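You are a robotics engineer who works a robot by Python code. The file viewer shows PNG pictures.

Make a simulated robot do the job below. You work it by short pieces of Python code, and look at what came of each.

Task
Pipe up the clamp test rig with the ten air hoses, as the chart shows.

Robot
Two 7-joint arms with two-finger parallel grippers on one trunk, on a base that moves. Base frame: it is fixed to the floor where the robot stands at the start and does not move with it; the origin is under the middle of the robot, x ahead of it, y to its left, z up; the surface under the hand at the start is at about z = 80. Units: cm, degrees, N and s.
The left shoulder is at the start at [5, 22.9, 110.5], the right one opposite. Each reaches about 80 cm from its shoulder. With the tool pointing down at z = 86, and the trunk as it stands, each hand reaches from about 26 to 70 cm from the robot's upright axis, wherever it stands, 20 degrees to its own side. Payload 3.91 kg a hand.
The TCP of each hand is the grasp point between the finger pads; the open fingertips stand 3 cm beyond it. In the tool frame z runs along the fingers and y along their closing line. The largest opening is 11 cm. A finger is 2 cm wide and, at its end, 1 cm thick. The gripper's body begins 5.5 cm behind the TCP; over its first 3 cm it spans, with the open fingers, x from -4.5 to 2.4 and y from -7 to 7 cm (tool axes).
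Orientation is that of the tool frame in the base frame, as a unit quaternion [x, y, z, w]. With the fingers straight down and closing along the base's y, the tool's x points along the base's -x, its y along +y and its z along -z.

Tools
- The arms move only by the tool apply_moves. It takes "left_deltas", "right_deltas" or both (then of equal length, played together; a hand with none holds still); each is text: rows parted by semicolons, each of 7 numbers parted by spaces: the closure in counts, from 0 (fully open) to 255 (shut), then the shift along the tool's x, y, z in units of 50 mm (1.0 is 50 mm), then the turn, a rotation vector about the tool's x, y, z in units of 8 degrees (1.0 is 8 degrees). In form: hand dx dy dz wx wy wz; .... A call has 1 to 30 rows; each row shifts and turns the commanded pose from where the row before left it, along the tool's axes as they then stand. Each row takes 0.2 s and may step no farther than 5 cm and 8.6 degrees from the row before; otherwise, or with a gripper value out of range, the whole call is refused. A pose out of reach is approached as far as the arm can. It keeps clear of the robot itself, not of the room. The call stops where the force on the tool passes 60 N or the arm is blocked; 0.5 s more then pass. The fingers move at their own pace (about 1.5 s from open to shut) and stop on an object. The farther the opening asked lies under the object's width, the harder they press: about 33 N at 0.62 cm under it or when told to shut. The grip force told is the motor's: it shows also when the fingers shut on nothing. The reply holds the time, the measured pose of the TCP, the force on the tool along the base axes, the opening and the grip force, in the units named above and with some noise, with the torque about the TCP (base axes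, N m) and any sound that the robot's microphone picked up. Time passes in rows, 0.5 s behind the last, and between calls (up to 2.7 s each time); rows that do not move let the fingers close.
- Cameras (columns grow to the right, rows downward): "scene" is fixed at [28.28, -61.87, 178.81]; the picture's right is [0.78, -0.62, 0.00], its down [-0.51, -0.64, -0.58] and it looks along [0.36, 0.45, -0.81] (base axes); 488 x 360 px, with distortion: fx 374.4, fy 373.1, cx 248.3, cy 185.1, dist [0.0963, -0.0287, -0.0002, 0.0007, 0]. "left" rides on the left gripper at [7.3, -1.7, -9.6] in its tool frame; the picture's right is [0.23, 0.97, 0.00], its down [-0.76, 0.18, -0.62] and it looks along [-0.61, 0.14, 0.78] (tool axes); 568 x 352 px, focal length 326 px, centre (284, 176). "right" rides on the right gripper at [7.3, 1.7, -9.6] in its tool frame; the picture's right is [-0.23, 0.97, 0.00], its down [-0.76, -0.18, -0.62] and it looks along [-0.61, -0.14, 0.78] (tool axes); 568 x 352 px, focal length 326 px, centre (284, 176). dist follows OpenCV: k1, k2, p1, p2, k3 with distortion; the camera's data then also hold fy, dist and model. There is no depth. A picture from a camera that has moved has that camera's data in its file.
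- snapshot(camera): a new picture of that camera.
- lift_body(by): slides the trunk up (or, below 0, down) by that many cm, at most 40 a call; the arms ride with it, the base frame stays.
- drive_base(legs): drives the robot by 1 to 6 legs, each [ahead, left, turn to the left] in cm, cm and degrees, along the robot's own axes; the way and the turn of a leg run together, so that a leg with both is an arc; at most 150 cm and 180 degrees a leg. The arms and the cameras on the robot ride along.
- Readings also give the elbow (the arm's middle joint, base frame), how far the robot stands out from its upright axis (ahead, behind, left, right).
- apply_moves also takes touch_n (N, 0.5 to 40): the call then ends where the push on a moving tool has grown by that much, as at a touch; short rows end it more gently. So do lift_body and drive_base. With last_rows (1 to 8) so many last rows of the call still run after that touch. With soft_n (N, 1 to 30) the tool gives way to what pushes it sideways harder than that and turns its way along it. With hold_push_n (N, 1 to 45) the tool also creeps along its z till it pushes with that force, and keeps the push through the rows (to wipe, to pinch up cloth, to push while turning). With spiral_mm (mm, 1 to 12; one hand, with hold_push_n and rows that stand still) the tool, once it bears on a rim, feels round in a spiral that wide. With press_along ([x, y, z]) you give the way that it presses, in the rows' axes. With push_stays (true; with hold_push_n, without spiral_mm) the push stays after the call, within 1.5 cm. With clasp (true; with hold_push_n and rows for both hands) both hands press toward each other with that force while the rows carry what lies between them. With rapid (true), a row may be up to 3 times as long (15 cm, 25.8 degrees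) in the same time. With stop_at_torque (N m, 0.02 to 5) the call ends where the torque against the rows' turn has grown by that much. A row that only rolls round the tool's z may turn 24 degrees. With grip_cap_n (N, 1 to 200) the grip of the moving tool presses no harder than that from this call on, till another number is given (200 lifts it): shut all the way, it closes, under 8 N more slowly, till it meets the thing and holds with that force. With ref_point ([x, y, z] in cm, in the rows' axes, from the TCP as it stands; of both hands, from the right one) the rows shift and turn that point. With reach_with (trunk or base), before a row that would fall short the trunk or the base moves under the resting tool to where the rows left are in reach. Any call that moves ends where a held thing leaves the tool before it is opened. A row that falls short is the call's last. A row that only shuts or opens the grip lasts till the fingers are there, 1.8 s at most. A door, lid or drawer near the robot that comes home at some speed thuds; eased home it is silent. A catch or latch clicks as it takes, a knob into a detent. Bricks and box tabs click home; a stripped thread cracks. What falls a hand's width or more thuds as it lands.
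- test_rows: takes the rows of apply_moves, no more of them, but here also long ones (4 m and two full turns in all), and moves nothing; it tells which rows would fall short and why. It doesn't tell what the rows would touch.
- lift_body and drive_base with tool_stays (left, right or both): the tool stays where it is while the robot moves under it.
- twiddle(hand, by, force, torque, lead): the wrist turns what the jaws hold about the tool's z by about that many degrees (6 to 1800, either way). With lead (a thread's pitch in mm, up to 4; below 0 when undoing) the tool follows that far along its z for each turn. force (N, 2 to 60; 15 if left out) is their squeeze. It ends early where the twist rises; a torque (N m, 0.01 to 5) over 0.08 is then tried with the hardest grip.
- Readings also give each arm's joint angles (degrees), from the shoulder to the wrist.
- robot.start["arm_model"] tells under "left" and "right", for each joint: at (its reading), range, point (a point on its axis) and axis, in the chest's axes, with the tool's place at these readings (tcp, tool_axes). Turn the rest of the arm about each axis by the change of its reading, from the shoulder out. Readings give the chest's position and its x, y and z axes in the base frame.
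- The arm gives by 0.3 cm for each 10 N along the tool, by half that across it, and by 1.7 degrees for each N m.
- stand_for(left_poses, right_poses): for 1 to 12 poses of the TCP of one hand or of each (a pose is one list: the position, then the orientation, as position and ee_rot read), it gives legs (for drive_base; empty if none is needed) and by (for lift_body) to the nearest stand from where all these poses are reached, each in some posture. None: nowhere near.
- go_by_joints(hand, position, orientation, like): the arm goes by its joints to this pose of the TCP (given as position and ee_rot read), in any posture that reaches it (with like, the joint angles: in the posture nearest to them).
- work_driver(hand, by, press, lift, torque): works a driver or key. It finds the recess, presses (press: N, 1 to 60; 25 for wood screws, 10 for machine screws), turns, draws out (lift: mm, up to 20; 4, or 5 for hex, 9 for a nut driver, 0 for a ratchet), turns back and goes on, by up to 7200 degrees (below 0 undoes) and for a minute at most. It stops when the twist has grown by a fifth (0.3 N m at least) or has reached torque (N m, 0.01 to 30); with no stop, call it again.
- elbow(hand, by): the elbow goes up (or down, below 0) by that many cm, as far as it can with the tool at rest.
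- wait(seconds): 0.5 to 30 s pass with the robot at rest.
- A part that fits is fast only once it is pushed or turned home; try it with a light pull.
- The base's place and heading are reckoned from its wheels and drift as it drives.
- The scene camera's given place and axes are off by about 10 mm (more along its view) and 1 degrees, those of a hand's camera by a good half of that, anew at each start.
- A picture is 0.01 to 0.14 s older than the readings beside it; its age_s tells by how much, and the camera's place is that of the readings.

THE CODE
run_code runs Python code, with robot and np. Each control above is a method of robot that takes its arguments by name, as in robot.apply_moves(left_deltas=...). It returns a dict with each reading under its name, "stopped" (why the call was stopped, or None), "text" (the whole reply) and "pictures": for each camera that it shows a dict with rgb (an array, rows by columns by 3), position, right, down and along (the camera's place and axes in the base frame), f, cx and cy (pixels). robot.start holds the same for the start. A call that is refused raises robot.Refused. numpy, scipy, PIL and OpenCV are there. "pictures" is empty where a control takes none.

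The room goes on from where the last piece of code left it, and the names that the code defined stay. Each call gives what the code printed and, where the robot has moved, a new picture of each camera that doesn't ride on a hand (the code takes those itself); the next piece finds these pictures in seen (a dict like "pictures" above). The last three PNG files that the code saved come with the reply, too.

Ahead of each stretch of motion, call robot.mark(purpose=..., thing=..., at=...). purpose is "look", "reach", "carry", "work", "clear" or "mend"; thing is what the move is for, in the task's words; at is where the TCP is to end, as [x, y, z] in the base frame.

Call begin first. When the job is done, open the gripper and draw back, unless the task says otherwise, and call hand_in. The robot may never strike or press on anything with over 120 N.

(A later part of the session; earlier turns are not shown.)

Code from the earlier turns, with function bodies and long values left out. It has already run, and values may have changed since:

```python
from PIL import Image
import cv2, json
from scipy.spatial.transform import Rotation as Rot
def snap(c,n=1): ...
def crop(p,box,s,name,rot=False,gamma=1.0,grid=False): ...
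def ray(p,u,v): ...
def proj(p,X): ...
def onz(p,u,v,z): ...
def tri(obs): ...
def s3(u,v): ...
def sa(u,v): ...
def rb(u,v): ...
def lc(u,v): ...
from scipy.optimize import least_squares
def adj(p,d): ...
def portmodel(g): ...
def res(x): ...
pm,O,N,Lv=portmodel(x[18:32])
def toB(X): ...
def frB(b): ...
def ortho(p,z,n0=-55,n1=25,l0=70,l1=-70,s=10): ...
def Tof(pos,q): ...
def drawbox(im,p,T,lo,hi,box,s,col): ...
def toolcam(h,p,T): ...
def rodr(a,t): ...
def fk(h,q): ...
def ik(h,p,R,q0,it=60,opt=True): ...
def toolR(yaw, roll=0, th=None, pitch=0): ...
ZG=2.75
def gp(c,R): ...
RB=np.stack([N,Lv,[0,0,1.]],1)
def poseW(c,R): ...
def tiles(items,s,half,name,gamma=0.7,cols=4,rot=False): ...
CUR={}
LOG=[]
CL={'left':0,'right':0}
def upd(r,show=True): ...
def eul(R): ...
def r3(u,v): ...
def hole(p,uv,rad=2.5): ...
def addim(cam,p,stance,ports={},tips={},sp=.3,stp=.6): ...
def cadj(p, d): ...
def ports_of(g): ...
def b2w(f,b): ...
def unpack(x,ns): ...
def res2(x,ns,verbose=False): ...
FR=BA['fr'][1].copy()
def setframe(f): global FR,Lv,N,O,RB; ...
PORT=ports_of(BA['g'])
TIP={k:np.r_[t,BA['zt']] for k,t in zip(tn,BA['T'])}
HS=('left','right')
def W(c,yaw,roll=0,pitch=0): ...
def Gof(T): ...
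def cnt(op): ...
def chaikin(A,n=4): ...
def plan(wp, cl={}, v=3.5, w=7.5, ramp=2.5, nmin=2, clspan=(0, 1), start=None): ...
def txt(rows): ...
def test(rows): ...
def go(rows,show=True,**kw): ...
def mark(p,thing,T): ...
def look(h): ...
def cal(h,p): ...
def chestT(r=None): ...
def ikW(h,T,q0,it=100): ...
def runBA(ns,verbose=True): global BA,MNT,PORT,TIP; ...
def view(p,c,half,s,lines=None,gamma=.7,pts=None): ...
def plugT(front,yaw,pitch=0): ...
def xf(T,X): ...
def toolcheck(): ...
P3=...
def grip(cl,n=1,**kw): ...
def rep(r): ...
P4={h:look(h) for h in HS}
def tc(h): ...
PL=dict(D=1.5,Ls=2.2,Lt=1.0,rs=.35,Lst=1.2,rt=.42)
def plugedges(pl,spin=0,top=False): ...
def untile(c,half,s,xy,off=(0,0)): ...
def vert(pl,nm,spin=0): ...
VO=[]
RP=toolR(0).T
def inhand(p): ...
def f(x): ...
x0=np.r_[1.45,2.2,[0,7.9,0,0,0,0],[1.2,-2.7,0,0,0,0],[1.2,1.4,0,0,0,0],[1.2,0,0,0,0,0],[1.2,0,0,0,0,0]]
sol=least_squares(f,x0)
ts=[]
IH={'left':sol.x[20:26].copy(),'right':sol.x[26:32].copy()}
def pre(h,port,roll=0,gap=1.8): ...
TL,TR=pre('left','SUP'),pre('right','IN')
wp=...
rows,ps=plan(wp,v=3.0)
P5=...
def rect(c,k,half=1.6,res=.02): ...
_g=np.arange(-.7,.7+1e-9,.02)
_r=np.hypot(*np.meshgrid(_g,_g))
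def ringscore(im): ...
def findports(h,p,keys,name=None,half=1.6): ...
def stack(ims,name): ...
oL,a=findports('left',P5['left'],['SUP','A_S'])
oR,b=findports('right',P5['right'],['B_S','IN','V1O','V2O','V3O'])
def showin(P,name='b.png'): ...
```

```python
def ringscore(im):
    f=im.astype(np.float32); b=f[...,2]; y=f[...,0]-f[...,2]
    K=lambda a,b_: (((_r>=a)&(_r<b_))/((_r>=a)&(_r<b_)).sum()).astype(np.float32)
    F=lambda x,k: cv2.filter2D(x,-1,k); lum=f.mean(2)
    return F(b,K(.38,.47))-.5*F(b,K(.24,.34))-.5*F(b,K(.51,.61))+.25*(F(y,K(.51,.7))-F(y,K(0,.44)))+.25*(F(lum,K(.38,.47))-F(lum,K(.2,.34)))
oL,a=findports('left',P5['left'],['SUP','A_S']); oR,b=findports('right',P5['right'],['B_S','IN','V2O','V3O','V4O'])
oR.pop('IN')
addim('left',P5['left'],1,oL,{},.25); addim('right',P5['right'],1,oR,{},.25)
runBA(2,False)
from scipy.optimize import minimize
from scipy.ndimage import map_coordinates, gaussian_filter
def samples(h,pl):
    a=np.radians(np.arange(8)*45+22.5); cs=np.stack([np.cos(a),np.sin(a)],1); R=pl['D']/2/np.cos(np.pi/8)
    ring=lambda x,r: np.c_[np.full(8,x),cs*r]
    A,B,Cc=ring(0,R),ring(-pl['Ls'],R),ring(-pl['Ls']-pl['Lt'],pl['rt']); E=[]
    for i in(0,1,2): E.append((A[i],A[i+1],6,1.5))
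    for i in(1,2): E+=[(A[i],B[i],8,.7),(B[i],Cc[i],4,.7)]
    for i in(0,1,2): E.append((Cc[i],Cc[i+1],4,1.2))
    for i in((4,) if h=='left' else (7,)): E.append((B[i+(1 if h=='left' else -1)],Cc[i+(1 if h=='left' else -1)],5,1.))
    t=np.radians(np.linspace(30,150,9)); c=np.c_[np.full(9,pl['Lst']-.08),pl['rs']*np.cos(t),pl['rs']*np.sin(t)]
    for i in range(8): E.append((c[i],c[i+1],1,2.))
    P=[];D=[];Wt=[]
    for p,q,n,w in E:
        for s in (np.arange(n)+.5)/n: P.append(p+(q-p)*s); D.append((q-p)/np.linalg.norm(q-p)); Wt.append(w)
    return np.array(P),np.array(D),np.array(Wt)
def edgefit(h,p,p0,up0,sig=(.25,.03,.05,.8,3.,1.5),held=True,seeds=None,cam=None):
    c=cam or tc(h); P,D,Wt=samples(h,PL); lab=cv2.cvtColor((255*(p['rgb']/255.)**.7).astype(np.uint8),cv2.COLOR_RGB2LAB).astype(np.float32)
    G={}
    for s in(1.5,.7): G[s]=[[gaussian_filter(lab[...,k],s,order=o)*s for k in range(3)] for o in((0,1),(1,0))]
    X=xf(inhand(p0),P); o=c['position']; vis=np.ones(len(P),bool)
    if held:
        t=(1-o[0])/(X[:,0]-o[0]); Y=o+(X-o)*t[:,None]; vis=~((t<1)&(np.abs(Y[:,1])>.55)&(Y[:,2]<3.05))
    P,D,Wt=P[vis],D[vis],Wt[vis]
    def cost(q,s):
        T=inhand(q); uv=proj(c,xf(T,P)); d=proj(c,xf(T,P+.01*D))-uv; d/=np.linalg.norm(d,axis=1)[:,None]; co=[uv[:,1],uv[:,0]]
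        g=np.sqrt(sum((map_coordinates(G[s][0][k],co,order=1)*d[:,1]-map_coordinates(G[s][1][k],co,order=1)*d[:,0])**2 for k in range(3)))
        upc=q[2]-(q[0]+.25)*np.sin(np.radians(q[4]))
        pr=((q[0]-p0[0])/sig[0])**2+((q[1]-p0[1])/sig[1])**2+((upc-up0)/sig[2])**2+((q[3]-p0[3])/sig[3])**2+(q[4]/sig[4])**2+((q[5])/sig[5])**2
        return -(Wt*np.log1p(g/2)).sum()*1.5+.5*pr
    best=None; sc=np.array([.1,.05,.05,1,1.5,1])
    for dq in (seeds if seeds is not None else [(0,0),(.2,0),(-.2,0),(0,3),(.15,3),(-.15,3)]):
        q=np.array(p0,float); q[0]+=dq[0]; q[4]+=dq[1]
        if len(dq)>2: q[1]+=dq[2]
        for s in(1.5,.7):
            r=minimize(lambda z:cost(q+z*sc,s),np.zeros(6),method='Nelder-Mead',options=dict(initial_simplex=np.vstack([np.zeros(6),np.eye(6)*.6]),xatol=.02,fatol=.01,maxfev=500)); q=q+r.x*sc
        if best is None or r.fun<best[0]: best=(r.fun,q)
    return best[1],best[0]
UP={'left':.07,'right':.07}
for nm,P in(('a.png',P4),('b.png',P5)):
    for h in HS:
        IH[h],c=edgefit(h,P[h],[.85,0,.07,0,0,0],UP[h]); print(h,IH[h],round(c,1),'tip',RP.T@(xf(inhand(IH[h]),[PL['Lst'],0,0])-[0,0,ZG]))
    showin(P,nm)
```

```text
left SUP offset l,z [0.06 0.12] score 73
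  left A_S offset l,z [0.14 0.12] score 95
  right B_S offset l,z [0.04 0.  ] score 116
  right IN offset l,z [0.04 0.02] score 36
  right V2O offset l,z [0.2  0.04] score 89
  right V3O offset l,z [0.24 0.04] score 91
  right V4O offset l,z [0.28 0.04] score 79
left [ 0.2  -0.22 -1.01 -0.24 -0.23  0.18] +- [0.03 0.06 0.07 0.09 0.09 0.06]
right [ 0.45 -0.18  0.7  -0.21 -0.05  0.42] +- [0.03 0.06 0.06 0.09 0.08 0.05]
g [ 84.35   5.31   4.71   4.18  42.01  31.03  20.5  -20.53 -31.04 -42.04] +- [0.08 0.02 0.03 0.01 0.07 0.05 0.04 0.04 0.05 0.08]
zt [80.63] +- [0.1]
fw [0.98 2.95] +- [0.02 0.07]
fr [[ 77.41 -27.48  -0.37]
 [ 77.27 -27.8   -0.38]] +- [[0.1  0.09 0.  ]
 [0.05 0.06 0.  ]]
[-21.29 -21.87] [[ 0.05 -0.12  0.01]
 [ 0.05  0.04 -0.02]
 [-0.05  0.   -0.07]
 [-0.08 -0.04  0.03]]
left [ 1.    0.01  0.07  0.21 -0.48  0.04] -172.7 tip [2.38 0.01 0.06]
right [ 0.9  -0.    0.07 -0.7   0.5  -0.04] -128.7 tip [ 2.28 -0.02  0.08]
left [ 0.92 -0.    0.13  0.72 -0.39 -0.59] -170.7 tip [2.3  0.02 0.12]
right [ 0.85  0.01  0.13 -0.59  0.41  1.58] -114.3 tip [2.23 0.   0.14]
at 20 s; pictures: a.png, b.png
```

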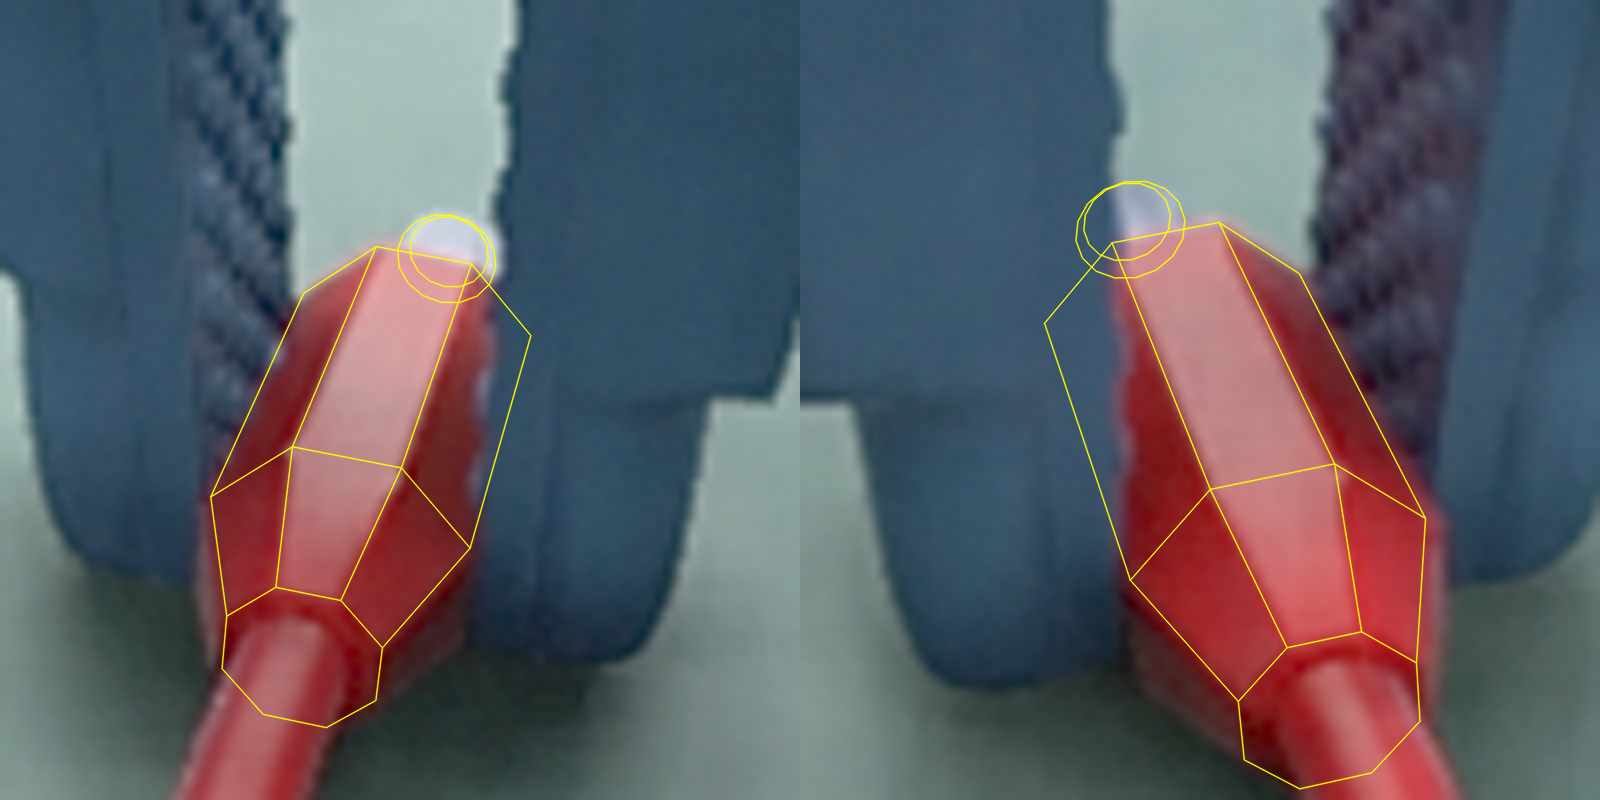

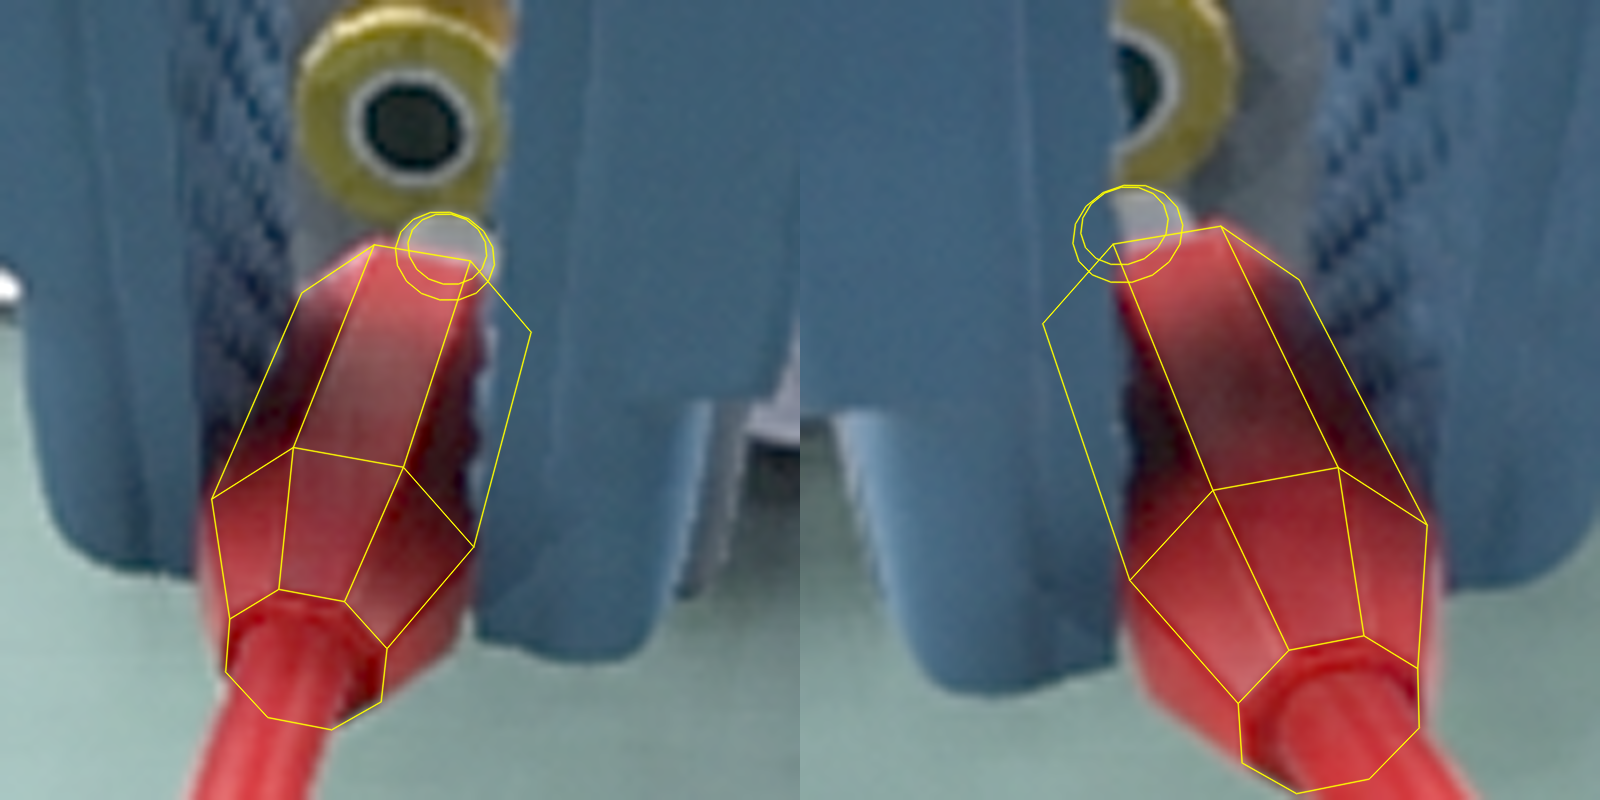

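```python
def rigintool(h,p,obs,sp=(.12,.1,.07),sr=.12):
    # pose of the bench frame in the tool frame, from the ports seen
    c=cal(h,p)
    def cc(x): 
        q=cadj(c,np.r_[0,0,0,x[3:]]); q['position']=q['position']+RB@x[:3]; return q
    def f(x):
        r=list(x[:3]/np.array(sp))+list(x[3:]/sr)
        for k,uv in obs.items(): r+=list((proj(cc(x),b2w(FR,PORT[k]))-uv)/.35)
        return np.array(r)
    s=least_squares(f,np.zeros(6)); q=cc(s.x); t=tc(h)
    def M(c): T=np.eye(4); T[:3,:3]=np.stack([c['right'],c['down'],c['along']],1); T[:3,3]=c['position']; return T
    TB=np.eye(4); TB[:3,:3]=RB; TB[:3,3]=O
    print(' ',h,'fit',s.x,'res px',(s.fun[6:]*.35).round(1))
    return M(t)@np.linalg.inv(M(q))@TB
AIM={}
def aim(h,p,key,obs,roll=0,**kw):
    TB=rigintool(h,p,obs,**kw); tip=xf(inhand(IH[h]),[PL['Lst'],0,0]); tb=xf(np.linalg.inv(TB),tip)
    Tool=np.linalg.inv(TB); ax=Tool[:3,:3]@inhand(IH[h])[:3,0]
    print(' ',h,key,'tip from port (n,l,z)',tb-PORT[key],'axis',ax.round(3))
    AIM[h]=dict(TW=CUR[h]@TB,key=key,roll=roll,tip=tip,R=toolR(0,roll))
def at(h,d,dl=0,dz=0):
    a=AIM[h]; T=np.eye(4); T[:3,:3]=a['R']; T[:3,3]=PORT[a['key']]+[d,dl,dz]-a['R']@a['tip']; return a['TW']@T
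def depth(h):
    a=AIM[h]; return xf(np.linalg.inv(a['TW'])@CUR[h],a['tip'])-PORT[a['key']]
IH={'left':np.array([.98,0,.09,0,0,0]),'right':np.array([.90,0,.09,0,0,0])}
aim('left',P5['left'],'SUP',oL); aim('right',P5['right'],'IN',oR)
rows,ps=plan({h:[at(h,-.8),at(h,-.25)] for h in HS},v=.7,ramp=1.5)
mark('work','red hose',at('left',1.38))
r=go(rows); P6={h:look(h) for h in HS}
for h in HS: print(depth(h))
showin(P6,'a.png')
rows,ps=plan({'left':[at('left',1.5)]},v=.2,ramp=0,start={'left':at('left',-.25)})
r=go(rows,touch_n=6); print(depth('left'))
P7={'left':look('left')}; showin(P7)
```

```text
left fit [-0.05 -0.01 -0.05  0.05  0.    0.01] res px [-0.  -0.1  0.  -0. ]
  left SUP tip from port (n,l,z) [-1.72 -0.59  0.05] axis [ 1. -0. -0.]
  right fit [-0.06 -0.05  0.03 -0.02 -0.03  0.03] res px [ 0.   0.1 -0.1 -0.1 -0.  -0.   0.   0.1]
  right IN tip from port (n,l,z) [-1.97  0.23  0.08] axis [ 1.  0. -0.]
t 21.3 stopped None base [21.37, 13.39, -22.1] chest z 110.5
  left G [-2.71 42.1  84.14] ypr [-0.  -0.  -0.1] F [-0.3  0.2 -0.5] open 1.39 33.3 q [ 100   35 -120   74  -92   50 -138]
  right G [-2.64 10.32 84.32] ypr [ 0.2  0.1 -0.1] F [ 0.2  0.3 -0.7] open 1.36 32.8 q [  94   12 -110   63  -99   60 -123]
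[-0.31 -0.11 -0.12]
[-0.39 -0.22 -0.05]
t 22.5 stopped stopped in row 4 (left hand): the force on the tool changed by as much as was asked; the commanded pose now lies on the row's line, as far along as the tool got base [21.38, 13.39, -22.1] chest z 110.5
  left G [-2.46 42.08 84.23] ypr [ 0.1 -0.3 -0.2] F [-0.78 -0.21  0.4 ] open 1.39 33.1 q [ 100   35 -120   73  -91   51 -138]
  right G [-2.63 10.32 84.32] ypr [ 0.1  0.1 -0.2] F [0.56 0.22 0.1 ] open 1.36 32.7 q [  94   12 -110   63  -99   60 -123]
[-0.07 -0.12 -0.03]
at 23 s; pictures: scene, a.png, b.png
```

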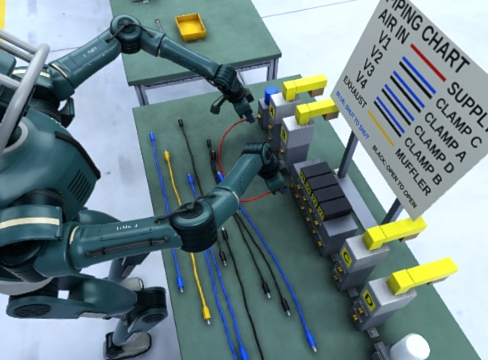

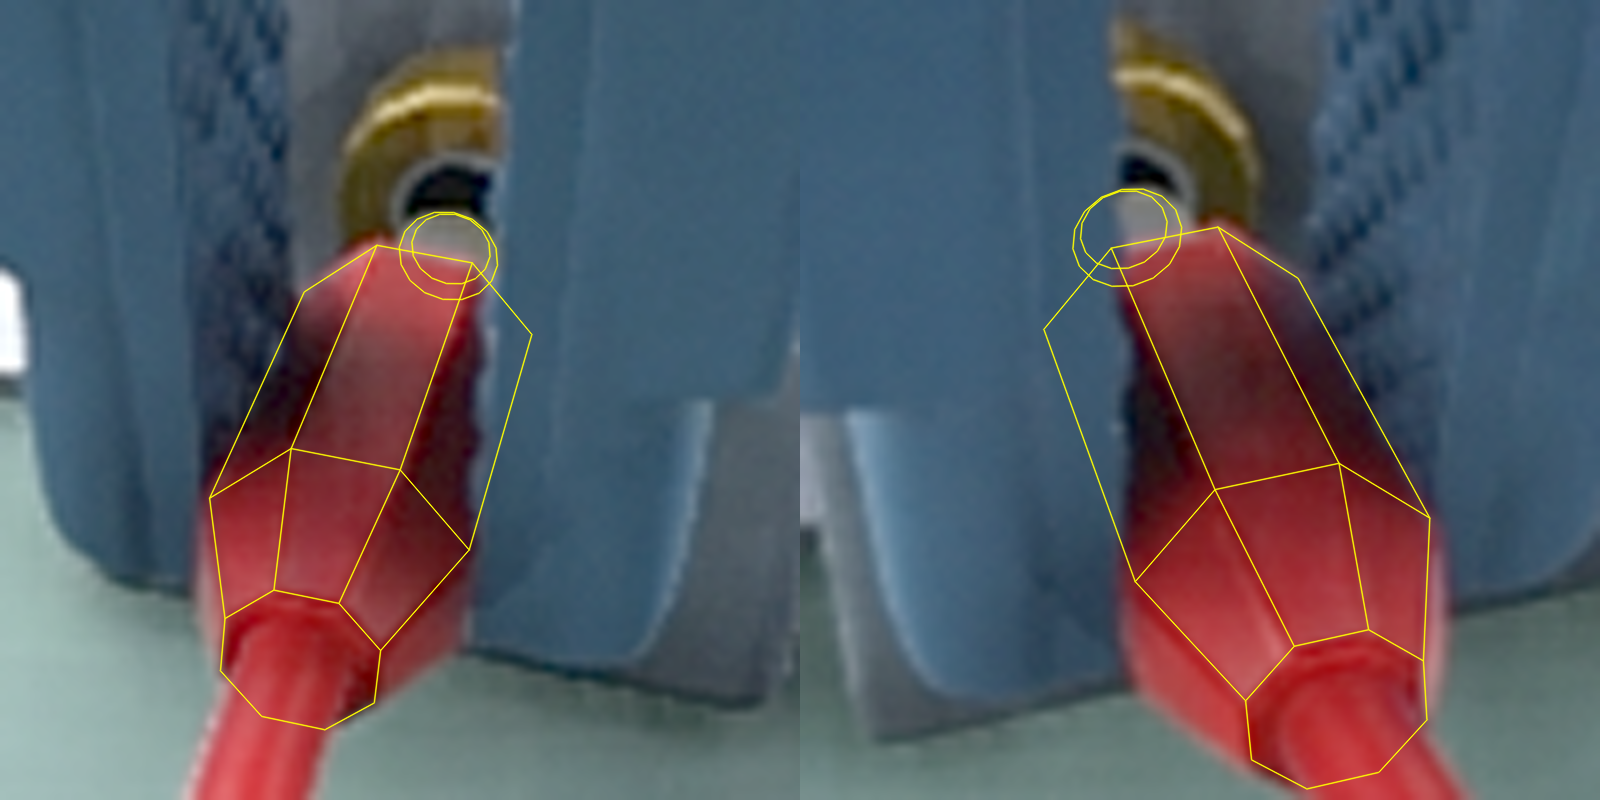

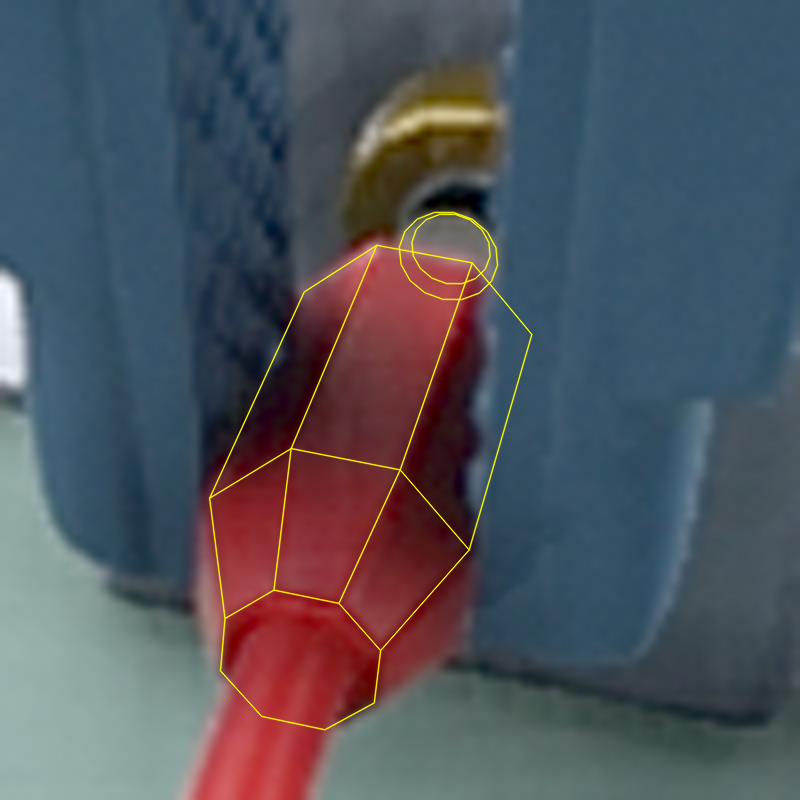

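```python
def showport(h,p,TB,key,s=16,half=24):
    t=np.linspace(0,2*np.pi,41); E=[]
    for rad in(.36,.47,.9):
        c=PORT[key]+np.c_[0*t,rad*np.cos(t),rad*np.sin(t)]; c=xf(TB,c); E+=[(c[i],c[i+1]) for i in range(0,40,2)]
    T=inhand(IH[h]); c=xf(T,np.c_[0*t+PL['Lst']-.08,PL['rs']*np.cos(t),PL['rs']*np.sin(t)]); E+=[(c[i],c[i+1]) for i in range(0,20,2)]
    return view(p,proj(tc(h),xf(TB,PORT[key])),half,s,proj(tc(h),np.array(E)),gamma=.5)
ts=[]
for h,p,key,ks in(('left',P6['left'],'SUP',['A_S']),('left',P7['left'],'SUP',['A_S']),('right',P6['right'],'IN',['B_S','V2O','V3O'])):
    o,im=findports(h,p,ks); TB=rigintool(h,p,o); tip=xf(inhand(IH[h]),[PL['Lst'],0,0]); print(xf(np.linalg.inv(TB),tip)-PORT[key])
    ts.append(showport(h,p,TB,key,12))
Image.fromarray(np.hstack(ts)).save('a.png')
```

```text
left A_S offset l,z [ 0.   -0.06] score 96
  left fit [ 0.03 -0.02  0.03 -0.02 -0.01 -0.02] res px [-0.  0.]
[-0.3   0.02 -0.1 ]
  left A_S offset l,z [0.06 0.1 ] score 87
  left fit [-0.07 -0.01 -0.04  0.04  0.    0.03] res px [ 0.  -0.1]
[-0.2   0.13  0.02]
  right B_S offset l,z [ 0.06 -0.06] score 117
  right V2O offset l,z [ 0.02 -0.04] score 88
  right V3O offset l,z [ 0.   -0.04] score 93
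  right fit [ 0.03 -0.04  0.03 -0.02 -0.    0.04] res px [ 0.   0.1 -0.1 -0.   0.1 -0. ]
[-0.27 -0.05  0.01]
at 23 s; pictures: a.png
```

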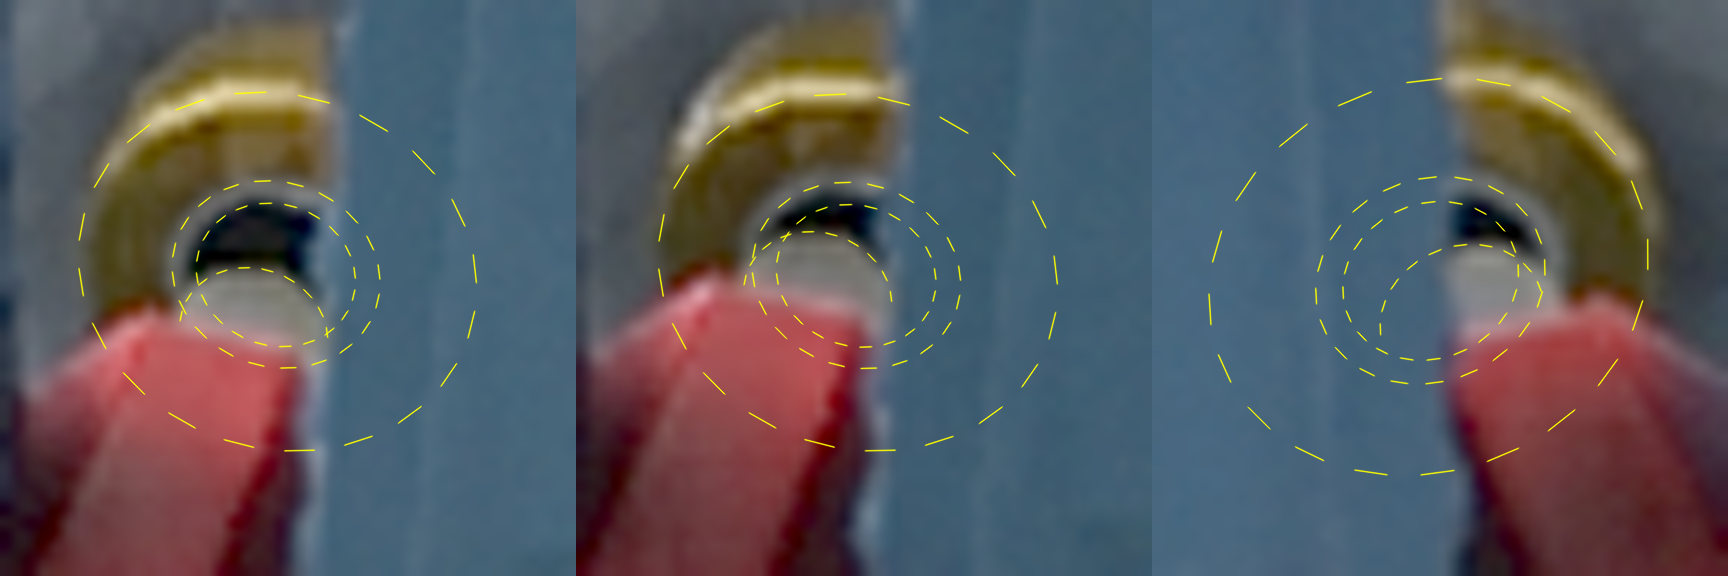

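```python
def rel(h,steps):
    # steps in the bench frame from the commanded pose
    Rt=CUR[h][:3,:3].T@RB; return [[CL[h],*(Rt@np.array(s,float)/5),0,0,0] for s in steps]
r=go({'left':rel('left',[(0,-.04,.11)]+[(.2,0,0)]*8)},touch_n=12); print(depth('left'))
P8={'left':look('left')}; showin(P8)
```

```text
t 24.9 stopped stopped in row 9 (left hand): the force on the tool changed by as much as was asked; the commanded pose now lies on the row's line, as far along as the tool got base [21.39, 13.39, -22.1] chest z 110.5
  left G [-1.5  42.02 84.45] ypr [ 0.3 -0.3 -0.3] F [-1.67  0.95  2.9 ] open 1.39 33.0 q [  99   33 -119   69  -90   51 -140]
  right G [-2.65 10.31 84.35] ypr [ 0.1  0.1 -0.2] F [-0.2 -0.3 -1.1] open 1.36 32.9 q [  94   12 -110   63  -99   60 -123]
[ 0.9  -0.18  0.18]
at 25 s; pictures: scene, b.png
```

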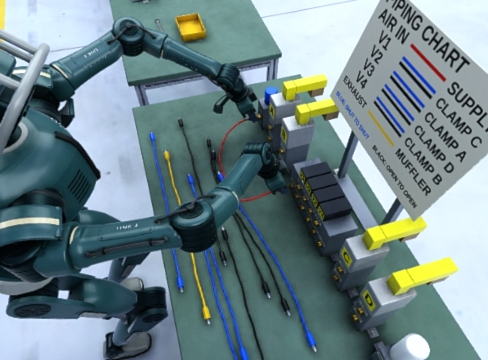

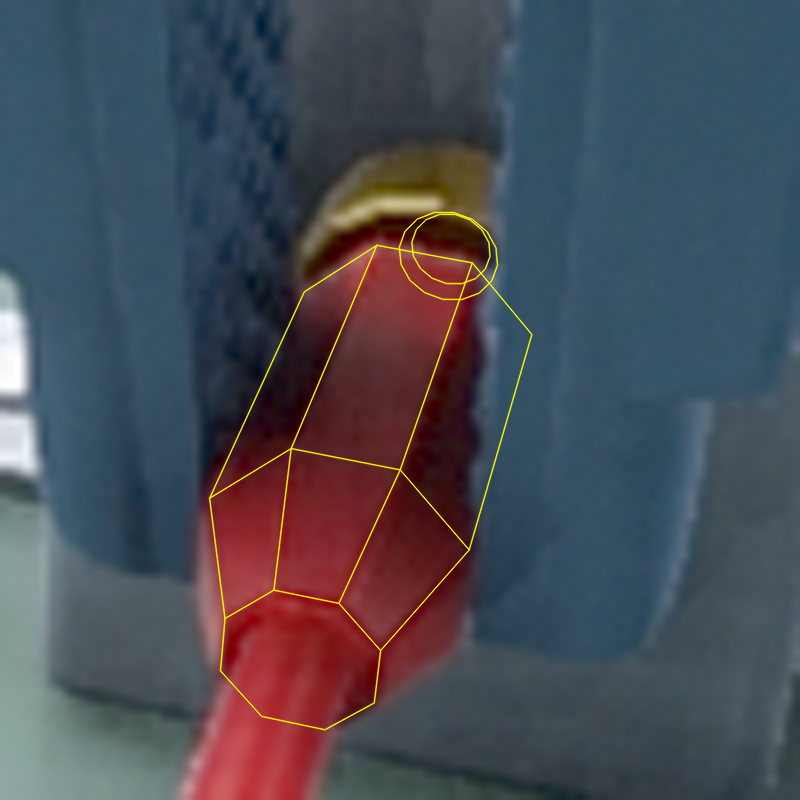

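```python
r=go({'left':rel('left',[(.15,0,0)]*8)},touch_n=32); print(depth('left')); print(r['text'][-400:])
P9={'left':look('left')}; showin(P9)
```

```text
t 26.8 stopped None base [21.36, 13.4, -22.1] chest z 110.56
  left G [-1.2  41.96 84.46] ypr [ 0.1 -1.1 -0.3] F [-21.47   1.4    5.  ] open 1.39 33.4 q [  98   32 -118   66  -88   53 -143]
  right G [-2.72 10.5  84.51] ypr [ 0.1  0.2 -0.2] F [-0.45 -0.5   0.5 ] open 1.36 32.8 q [  94   12 -110   63  -99   60 -123]
   ['heard: snap']
[ 1.2  -0.25  0.15]
, -109.9, 63.2, -98.6, 59.9, -122.7]
right_elbow: [43.92, -25.41, 111.89]
left joints allow a turn about the tool's z of: [20.0, -320.0]
trunk travel left (down, up): [-32.5, 17.8]
robot x, y, heading: [21.36, 13.4, -22.1]
stands out: [67.2, 29.5, 44.9, 34.5]
chest position: [20.71, 13.11, 110.56]
chest axes: [[0.9266, -0.3761, 0.0026], [0.3761, 0.9266, 0.0001], [-0.0024, 0.0009, 1.0]]
heard: snap
at 27 s; pictures: scene, b.png
```

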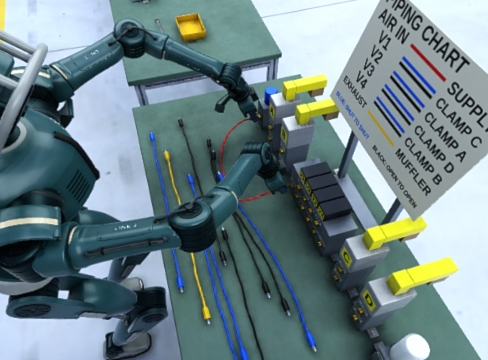

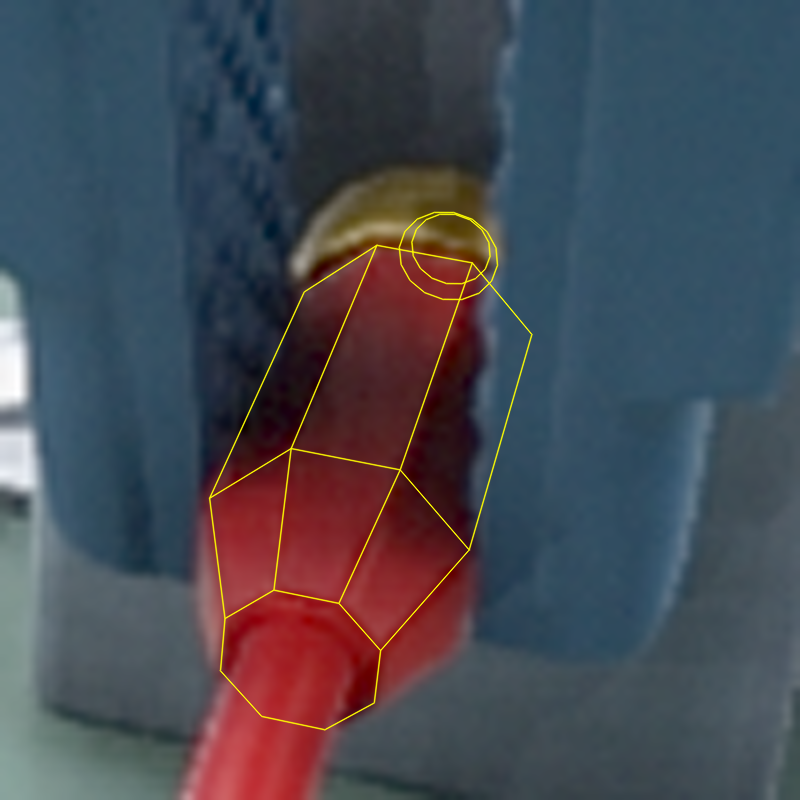

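```python
r=go({'left':rel('left',[(-.45,0,0),(-.45,0,0),(-.33,0,0),(0,0,0),(0,0,0)])}); print(depth('left'))
F=RB.T@np.array(r['left_wrist_force'])
P10={'left':look('left')}
if F[0]>4:
    mark('clear','red hose',CUR['left'])
    r=grip({'left':cnt(2.5)})
P11={h:look(h) for h in HS}
Image.fromarray(np.hstack([view(p,proj(tc('left'),[0,0,2.2]),50,8,gamma=.55) for p in(P10['left'],P11['left'])])).save('b.png')
o,im=findports('right',P11['right'],['B_S','V2O','V3O']); aim('right',P11['right'],'IN',o)
Image.fromarray(showport('right',P11['right'],np.linalg.inv(CUR['right'])@AIM['right']['TW'],'IN')).save('a.png')
```

```text
t 27.8 stopped None base [21.39, 13.39, -22.1] chest z 110.58
  left G [-1.24 41.95 84.24] ypr [ 0.2  0.2 -0.1] F [6.07 1.25 0.7 ] open 1.39 33.3 q [  99   33 -118   69  -90   51 -140]
  right G [-2.54 10.43 84.22] ypr [ 0.1  0.1 -0.2] F [0.33 0.24 0.7 ] open 1.36 33.1 q [  94   12 -110   63  -99   60 -123]
[ 1.16 -0.26 -0.01]
t 28.8 stopped None base [21.37, 13.39, -22.1] chest z 110.48
  left G [-1.35 41.96 84.37] ypr [ 0.3  0.3 -0.2] F [-0.28  0.97  0.  ] open 2.47 0.1 q [  98   33 -118   69  -90   51 -140]
  right G [-2.59 10.44 84.24] ypr [ 0.1  0.1 -0.2] F [-0.28  1.5  -0.1 ] open 1.36 33.1 q [  94   12 -110   63  -99   60 -123]
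  right B_S offset l,z [ 0.04 -0.06] score 127
  right V2O offset l,z [ 0.02 -0.04] score 97
  right V3O offset l,z [ 0.   -0.04] score 102
  right fit [ 0.02 -0.03  0.03 -0.02  0.01  0.04] res px [ 0.   0.1 -0.1 -0.   0.1 -0. ]
  right IN tip from port (n,l,z) [-0.26 -0.05  0.02] axis [1. 0. 0.]
at 29 s; pictures: scene, b.png, a.png
```

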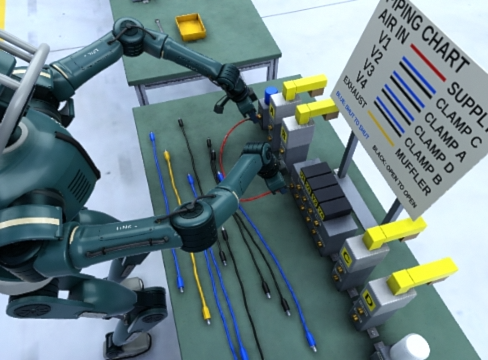

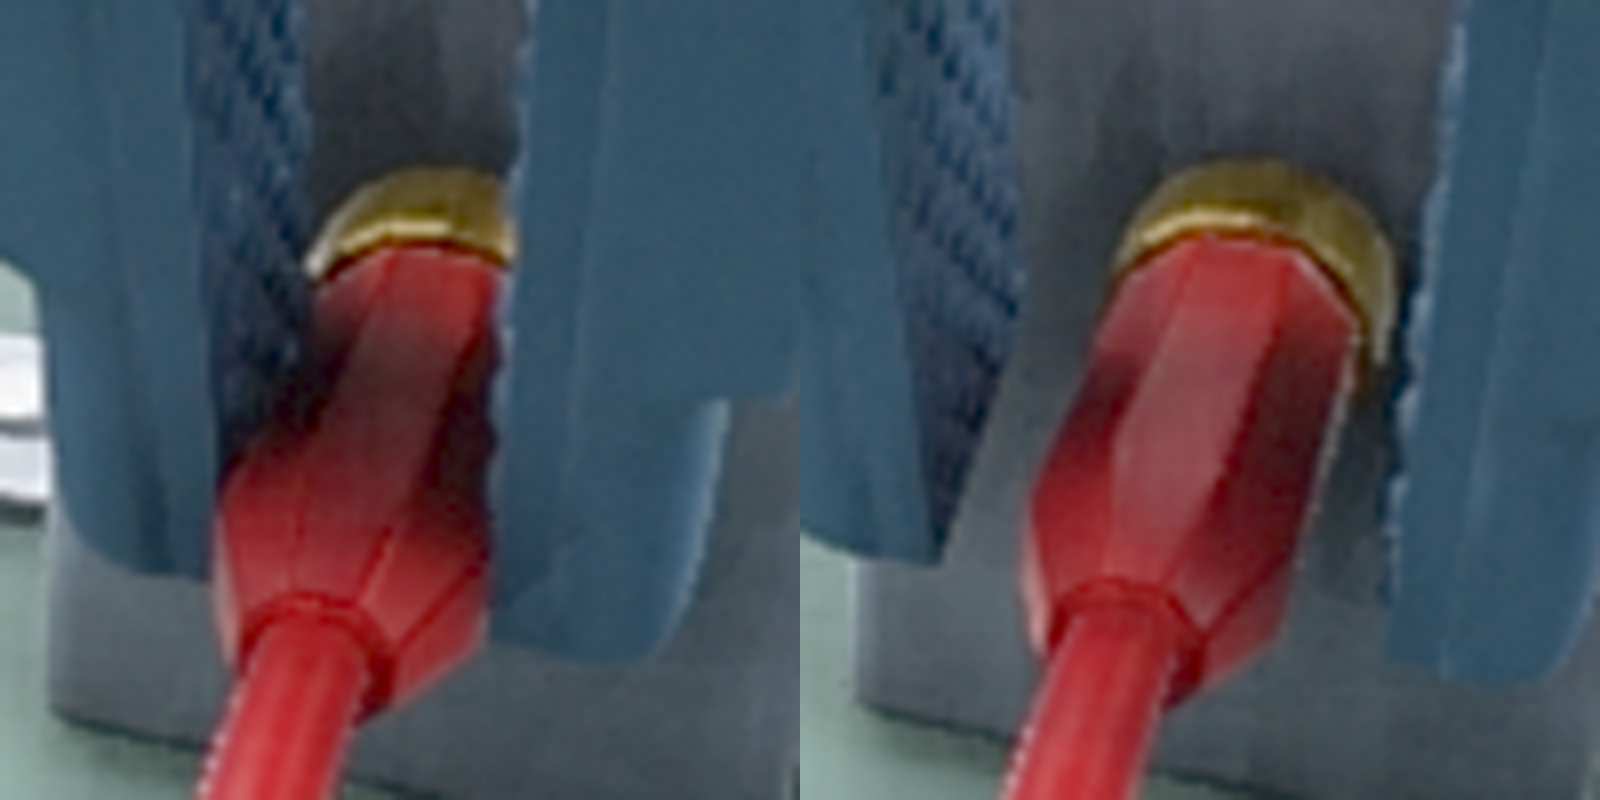

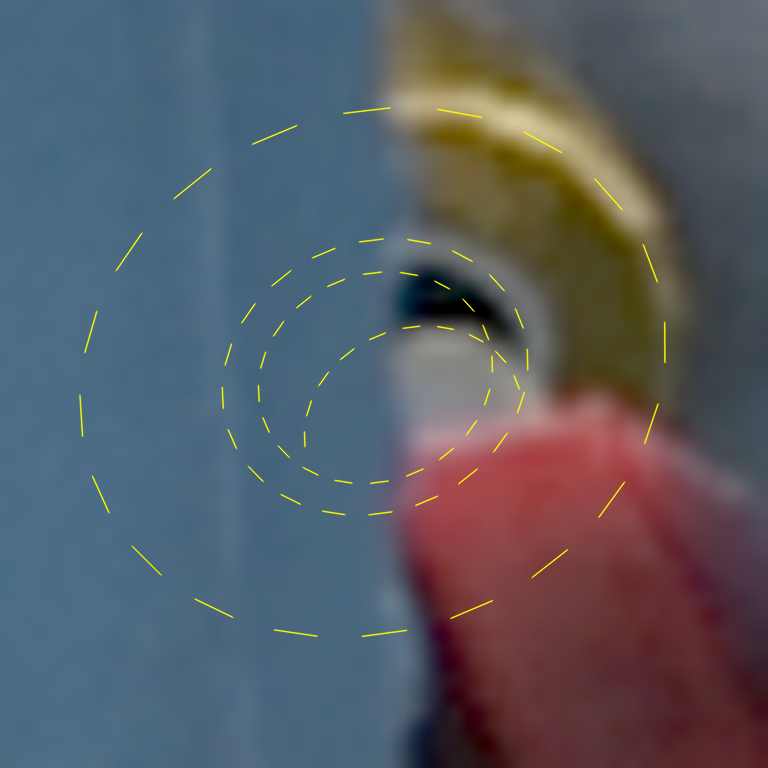

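```python
def enter(h,d0,dl=0,dz=0,to=.75,**kw):
    # d0: where the tip is now; goes on to depth 'to', stopping at a touch
    n=max(2,int(np.ceil((to-d0)/.3)))
    steps=([(0,dl,dz)] if abs(dl)+abs(dz)>0 else [])+[((to-d0)/n,0,0)]*n
    r=go({h:rel(h,steps)},touch_n=7); print('  depth',depth(h)); return r
def press(h,d0,over=.9,pull=.35):
    tot=1.22-d0+over; n=int(np.ceil(tot/.3))
    r=go({h:rel(h,[(tot/n,0,0)]*n+[(0,0,0)]+[(-(over+pull)/3,0,0)]*3+[(0,0,0)]*2)})
    F=RB.T@np.array(r[h+'_wrist_force']); ok=F[0]>3.5 and 'heard' in r['text']; print('  depth',depth(h),'latched',ok); return ok
mark('work','red hose',at('right',1.25))
r=enter('right',-.26)
if r['stopped'] is None:
    ok=press('right',.75)
P12={'right':look('right')}; showin(P12)
```

```text
t 30.0 stopped None base [21.37, 13.4, -22.1] chest z 110.48
  left G [-1.21 42.11 84.54] ypr [ 0.3  0.3 -0.2] F [-0.71  0.69 -0.2 ] open 2.47 0.1 q [  98   33 -118   69  -90   51 -140]
  right G [-1.64 10.49 84.49] ypr [ 0.2 -0.2 -0.2] F [-3.08  0.16  1.5 ] open 1.36 33.3 q [  93   10 -109   60  -98   60 -125]
  depth [0.69 0.02 0.26]
t 32.2 stopped None base [20.83, 13.01, -22.1] chest z 110.49
  left G [-1.2  41.91 84.43] ypr [ 0.3  0.2 -0.1] F [-0.06  0.41 -0.8 ] open 2.47 0.1 q [  98   33 -118   69  -90   51 -140]
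  right G [-1.2  10.45 84.39] ypr [ 0.1  0.6 -0.4] F [7.95 0.6  0.2 ] open 1.36 33.4 q [  93   10 -109   59  -98   59 -126]
   ['heard: snap']
  depth [ 1.13 -0.03  0.19] latched True
at 32 s; pictures: scene, b.png
```

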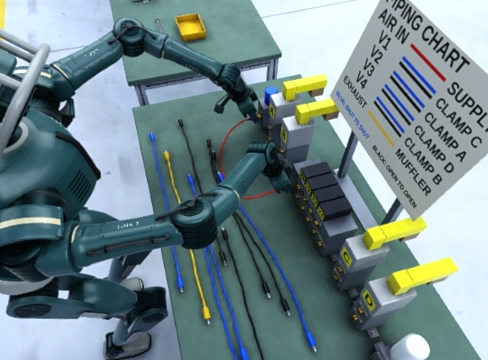

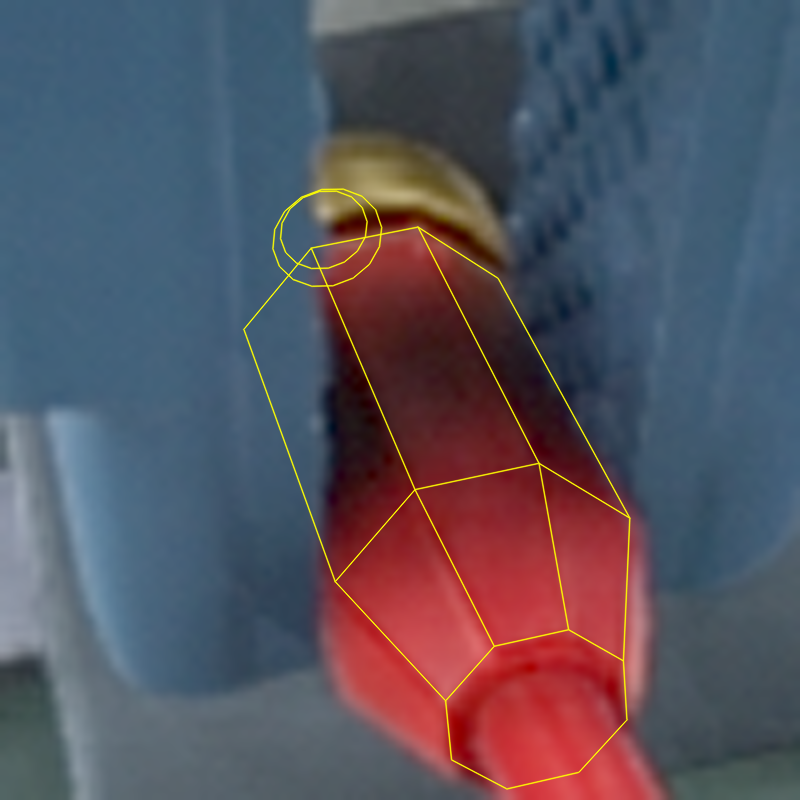

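```python
def baseB(): 
    x,y,hd=LOG[-1]['robot x, y, heading']; b=toB([x,y,0]); return np.array([b[0],b[1],hd-np.degrees(FR[2])])
mark('clear','red hose',W((-3,10.4,89),0))
r=grip({'right':cnt(2.5)})
print(baseB(),toB(LOG[-1]['chest position']))
DL=-16.
wp={'left':[W((-2.6,42,89),0),W((-7,42,93),20),W((-12,42.8,92),70),W((-13.7,32.8-5.5-DL,89.6),90)],
    'right':[W((-2.6,10.4,89),0),W((-7,9,93),-20),W((-12,2,92),-70),W((-14,-22.7+5.5-DL,89.6),-90)]}
rows,ps=plan(wp,{h:cnt(2.6) for h in HS},v=3.5)
if test(rows):
    r=go(rows)
```

```text
t 33.2 stopped None base [20.8, 13.02, -22.1] chest z 110.52
  left G [-1.24 42.07 84.39] ypr [ 0.3  0.3 -0.2] F [ 0.5  -0.98  0.8 ] open 2.47 0.0 q [  98   33 -118   69  -90   51 -140]
  right G [-1.24 10.41 84.35] ypr [ 0.2  0.8 -0.3] F [-0.28 -0.11 -0.2 ] open 2.44 0.0 q [  93   10 -109   59  -98   59 -126]
[-67.61  16.85  -0.23] [-67.44  16.96 110.52]
rows 16 every row is in reach
t 36.9 stopped None base [20.8, 13.01, -22.1] chest z 110.49
  left G [-13.87  43.25  89.63] ypr [89.9  0.1 -0. ] F [-0.24  0.33  0.6 ] open 2.57 0.0 q [ 110   28 -125   82  -84   87  -42]
  right G [-14.15  -1.11  89.8 ] ypr [-90.2   0.    0.9] F [-0.61 -0.35 -0.5 ] open 2.56 0.1 q [ 104   18 -114   76  -86   95  -37]
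at 37 s; pictures: scene
```

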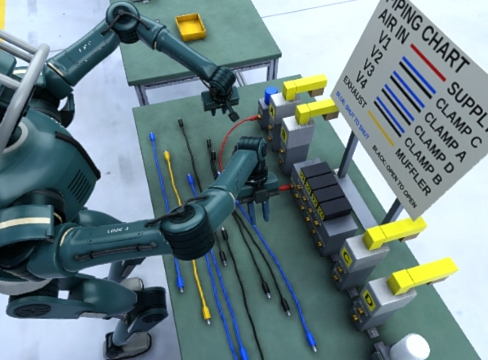

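```python
def sidestep(dl,dn=0):
    hd=np.radians(LOG[-1]['robot x, y, heading'][2])-FR[2]; c,s=np.cos(hd),np.sin(hd)
    return upd(robot.drive_base(legs=[[float(c*dn+s*dl),float(-s*dn+c*dl),0.0]]))
def hands(show=True):
    P={h:look(h) for h in HS}
    if show:
        for h in HS: crop(P[h],(0,0,568,352),2.5,h+'.png',rot=True,gamma=.8)
    return P
def scene(name='scene.png'):
    p=look('scene'); crop(p,(130,80,430,360),4,name,gamma=.8); return p
mark('reach','black hose',W((-13.7,27.3,89.6),90))
r=sidestep(DL); print(baseB())
P=hands(); Sx=scene()
```

```text
t 39.1 stopped None base [14.63, -1.55, -22.3] chest z 110.58
  left G [-13.96  27.1   89.61] ypr [89.6  0.1 -0.1] F [-0.22  0.56  0.4 ] open 2.57 0.2 q [ 110   28 -125   82  -84   87  -42]
  right G [-14.19 -17.48  89.76] ypr [-90.2   0.    0.9] F [-0.5  -0.09 -0.2 ] open 2.56 0.1 q [ 104   18 -114   76  -86   95  -37]
[-67.91   1.03  -0.43]
at 39 s; pictures: scene, left.png, right.png, scene.png
```

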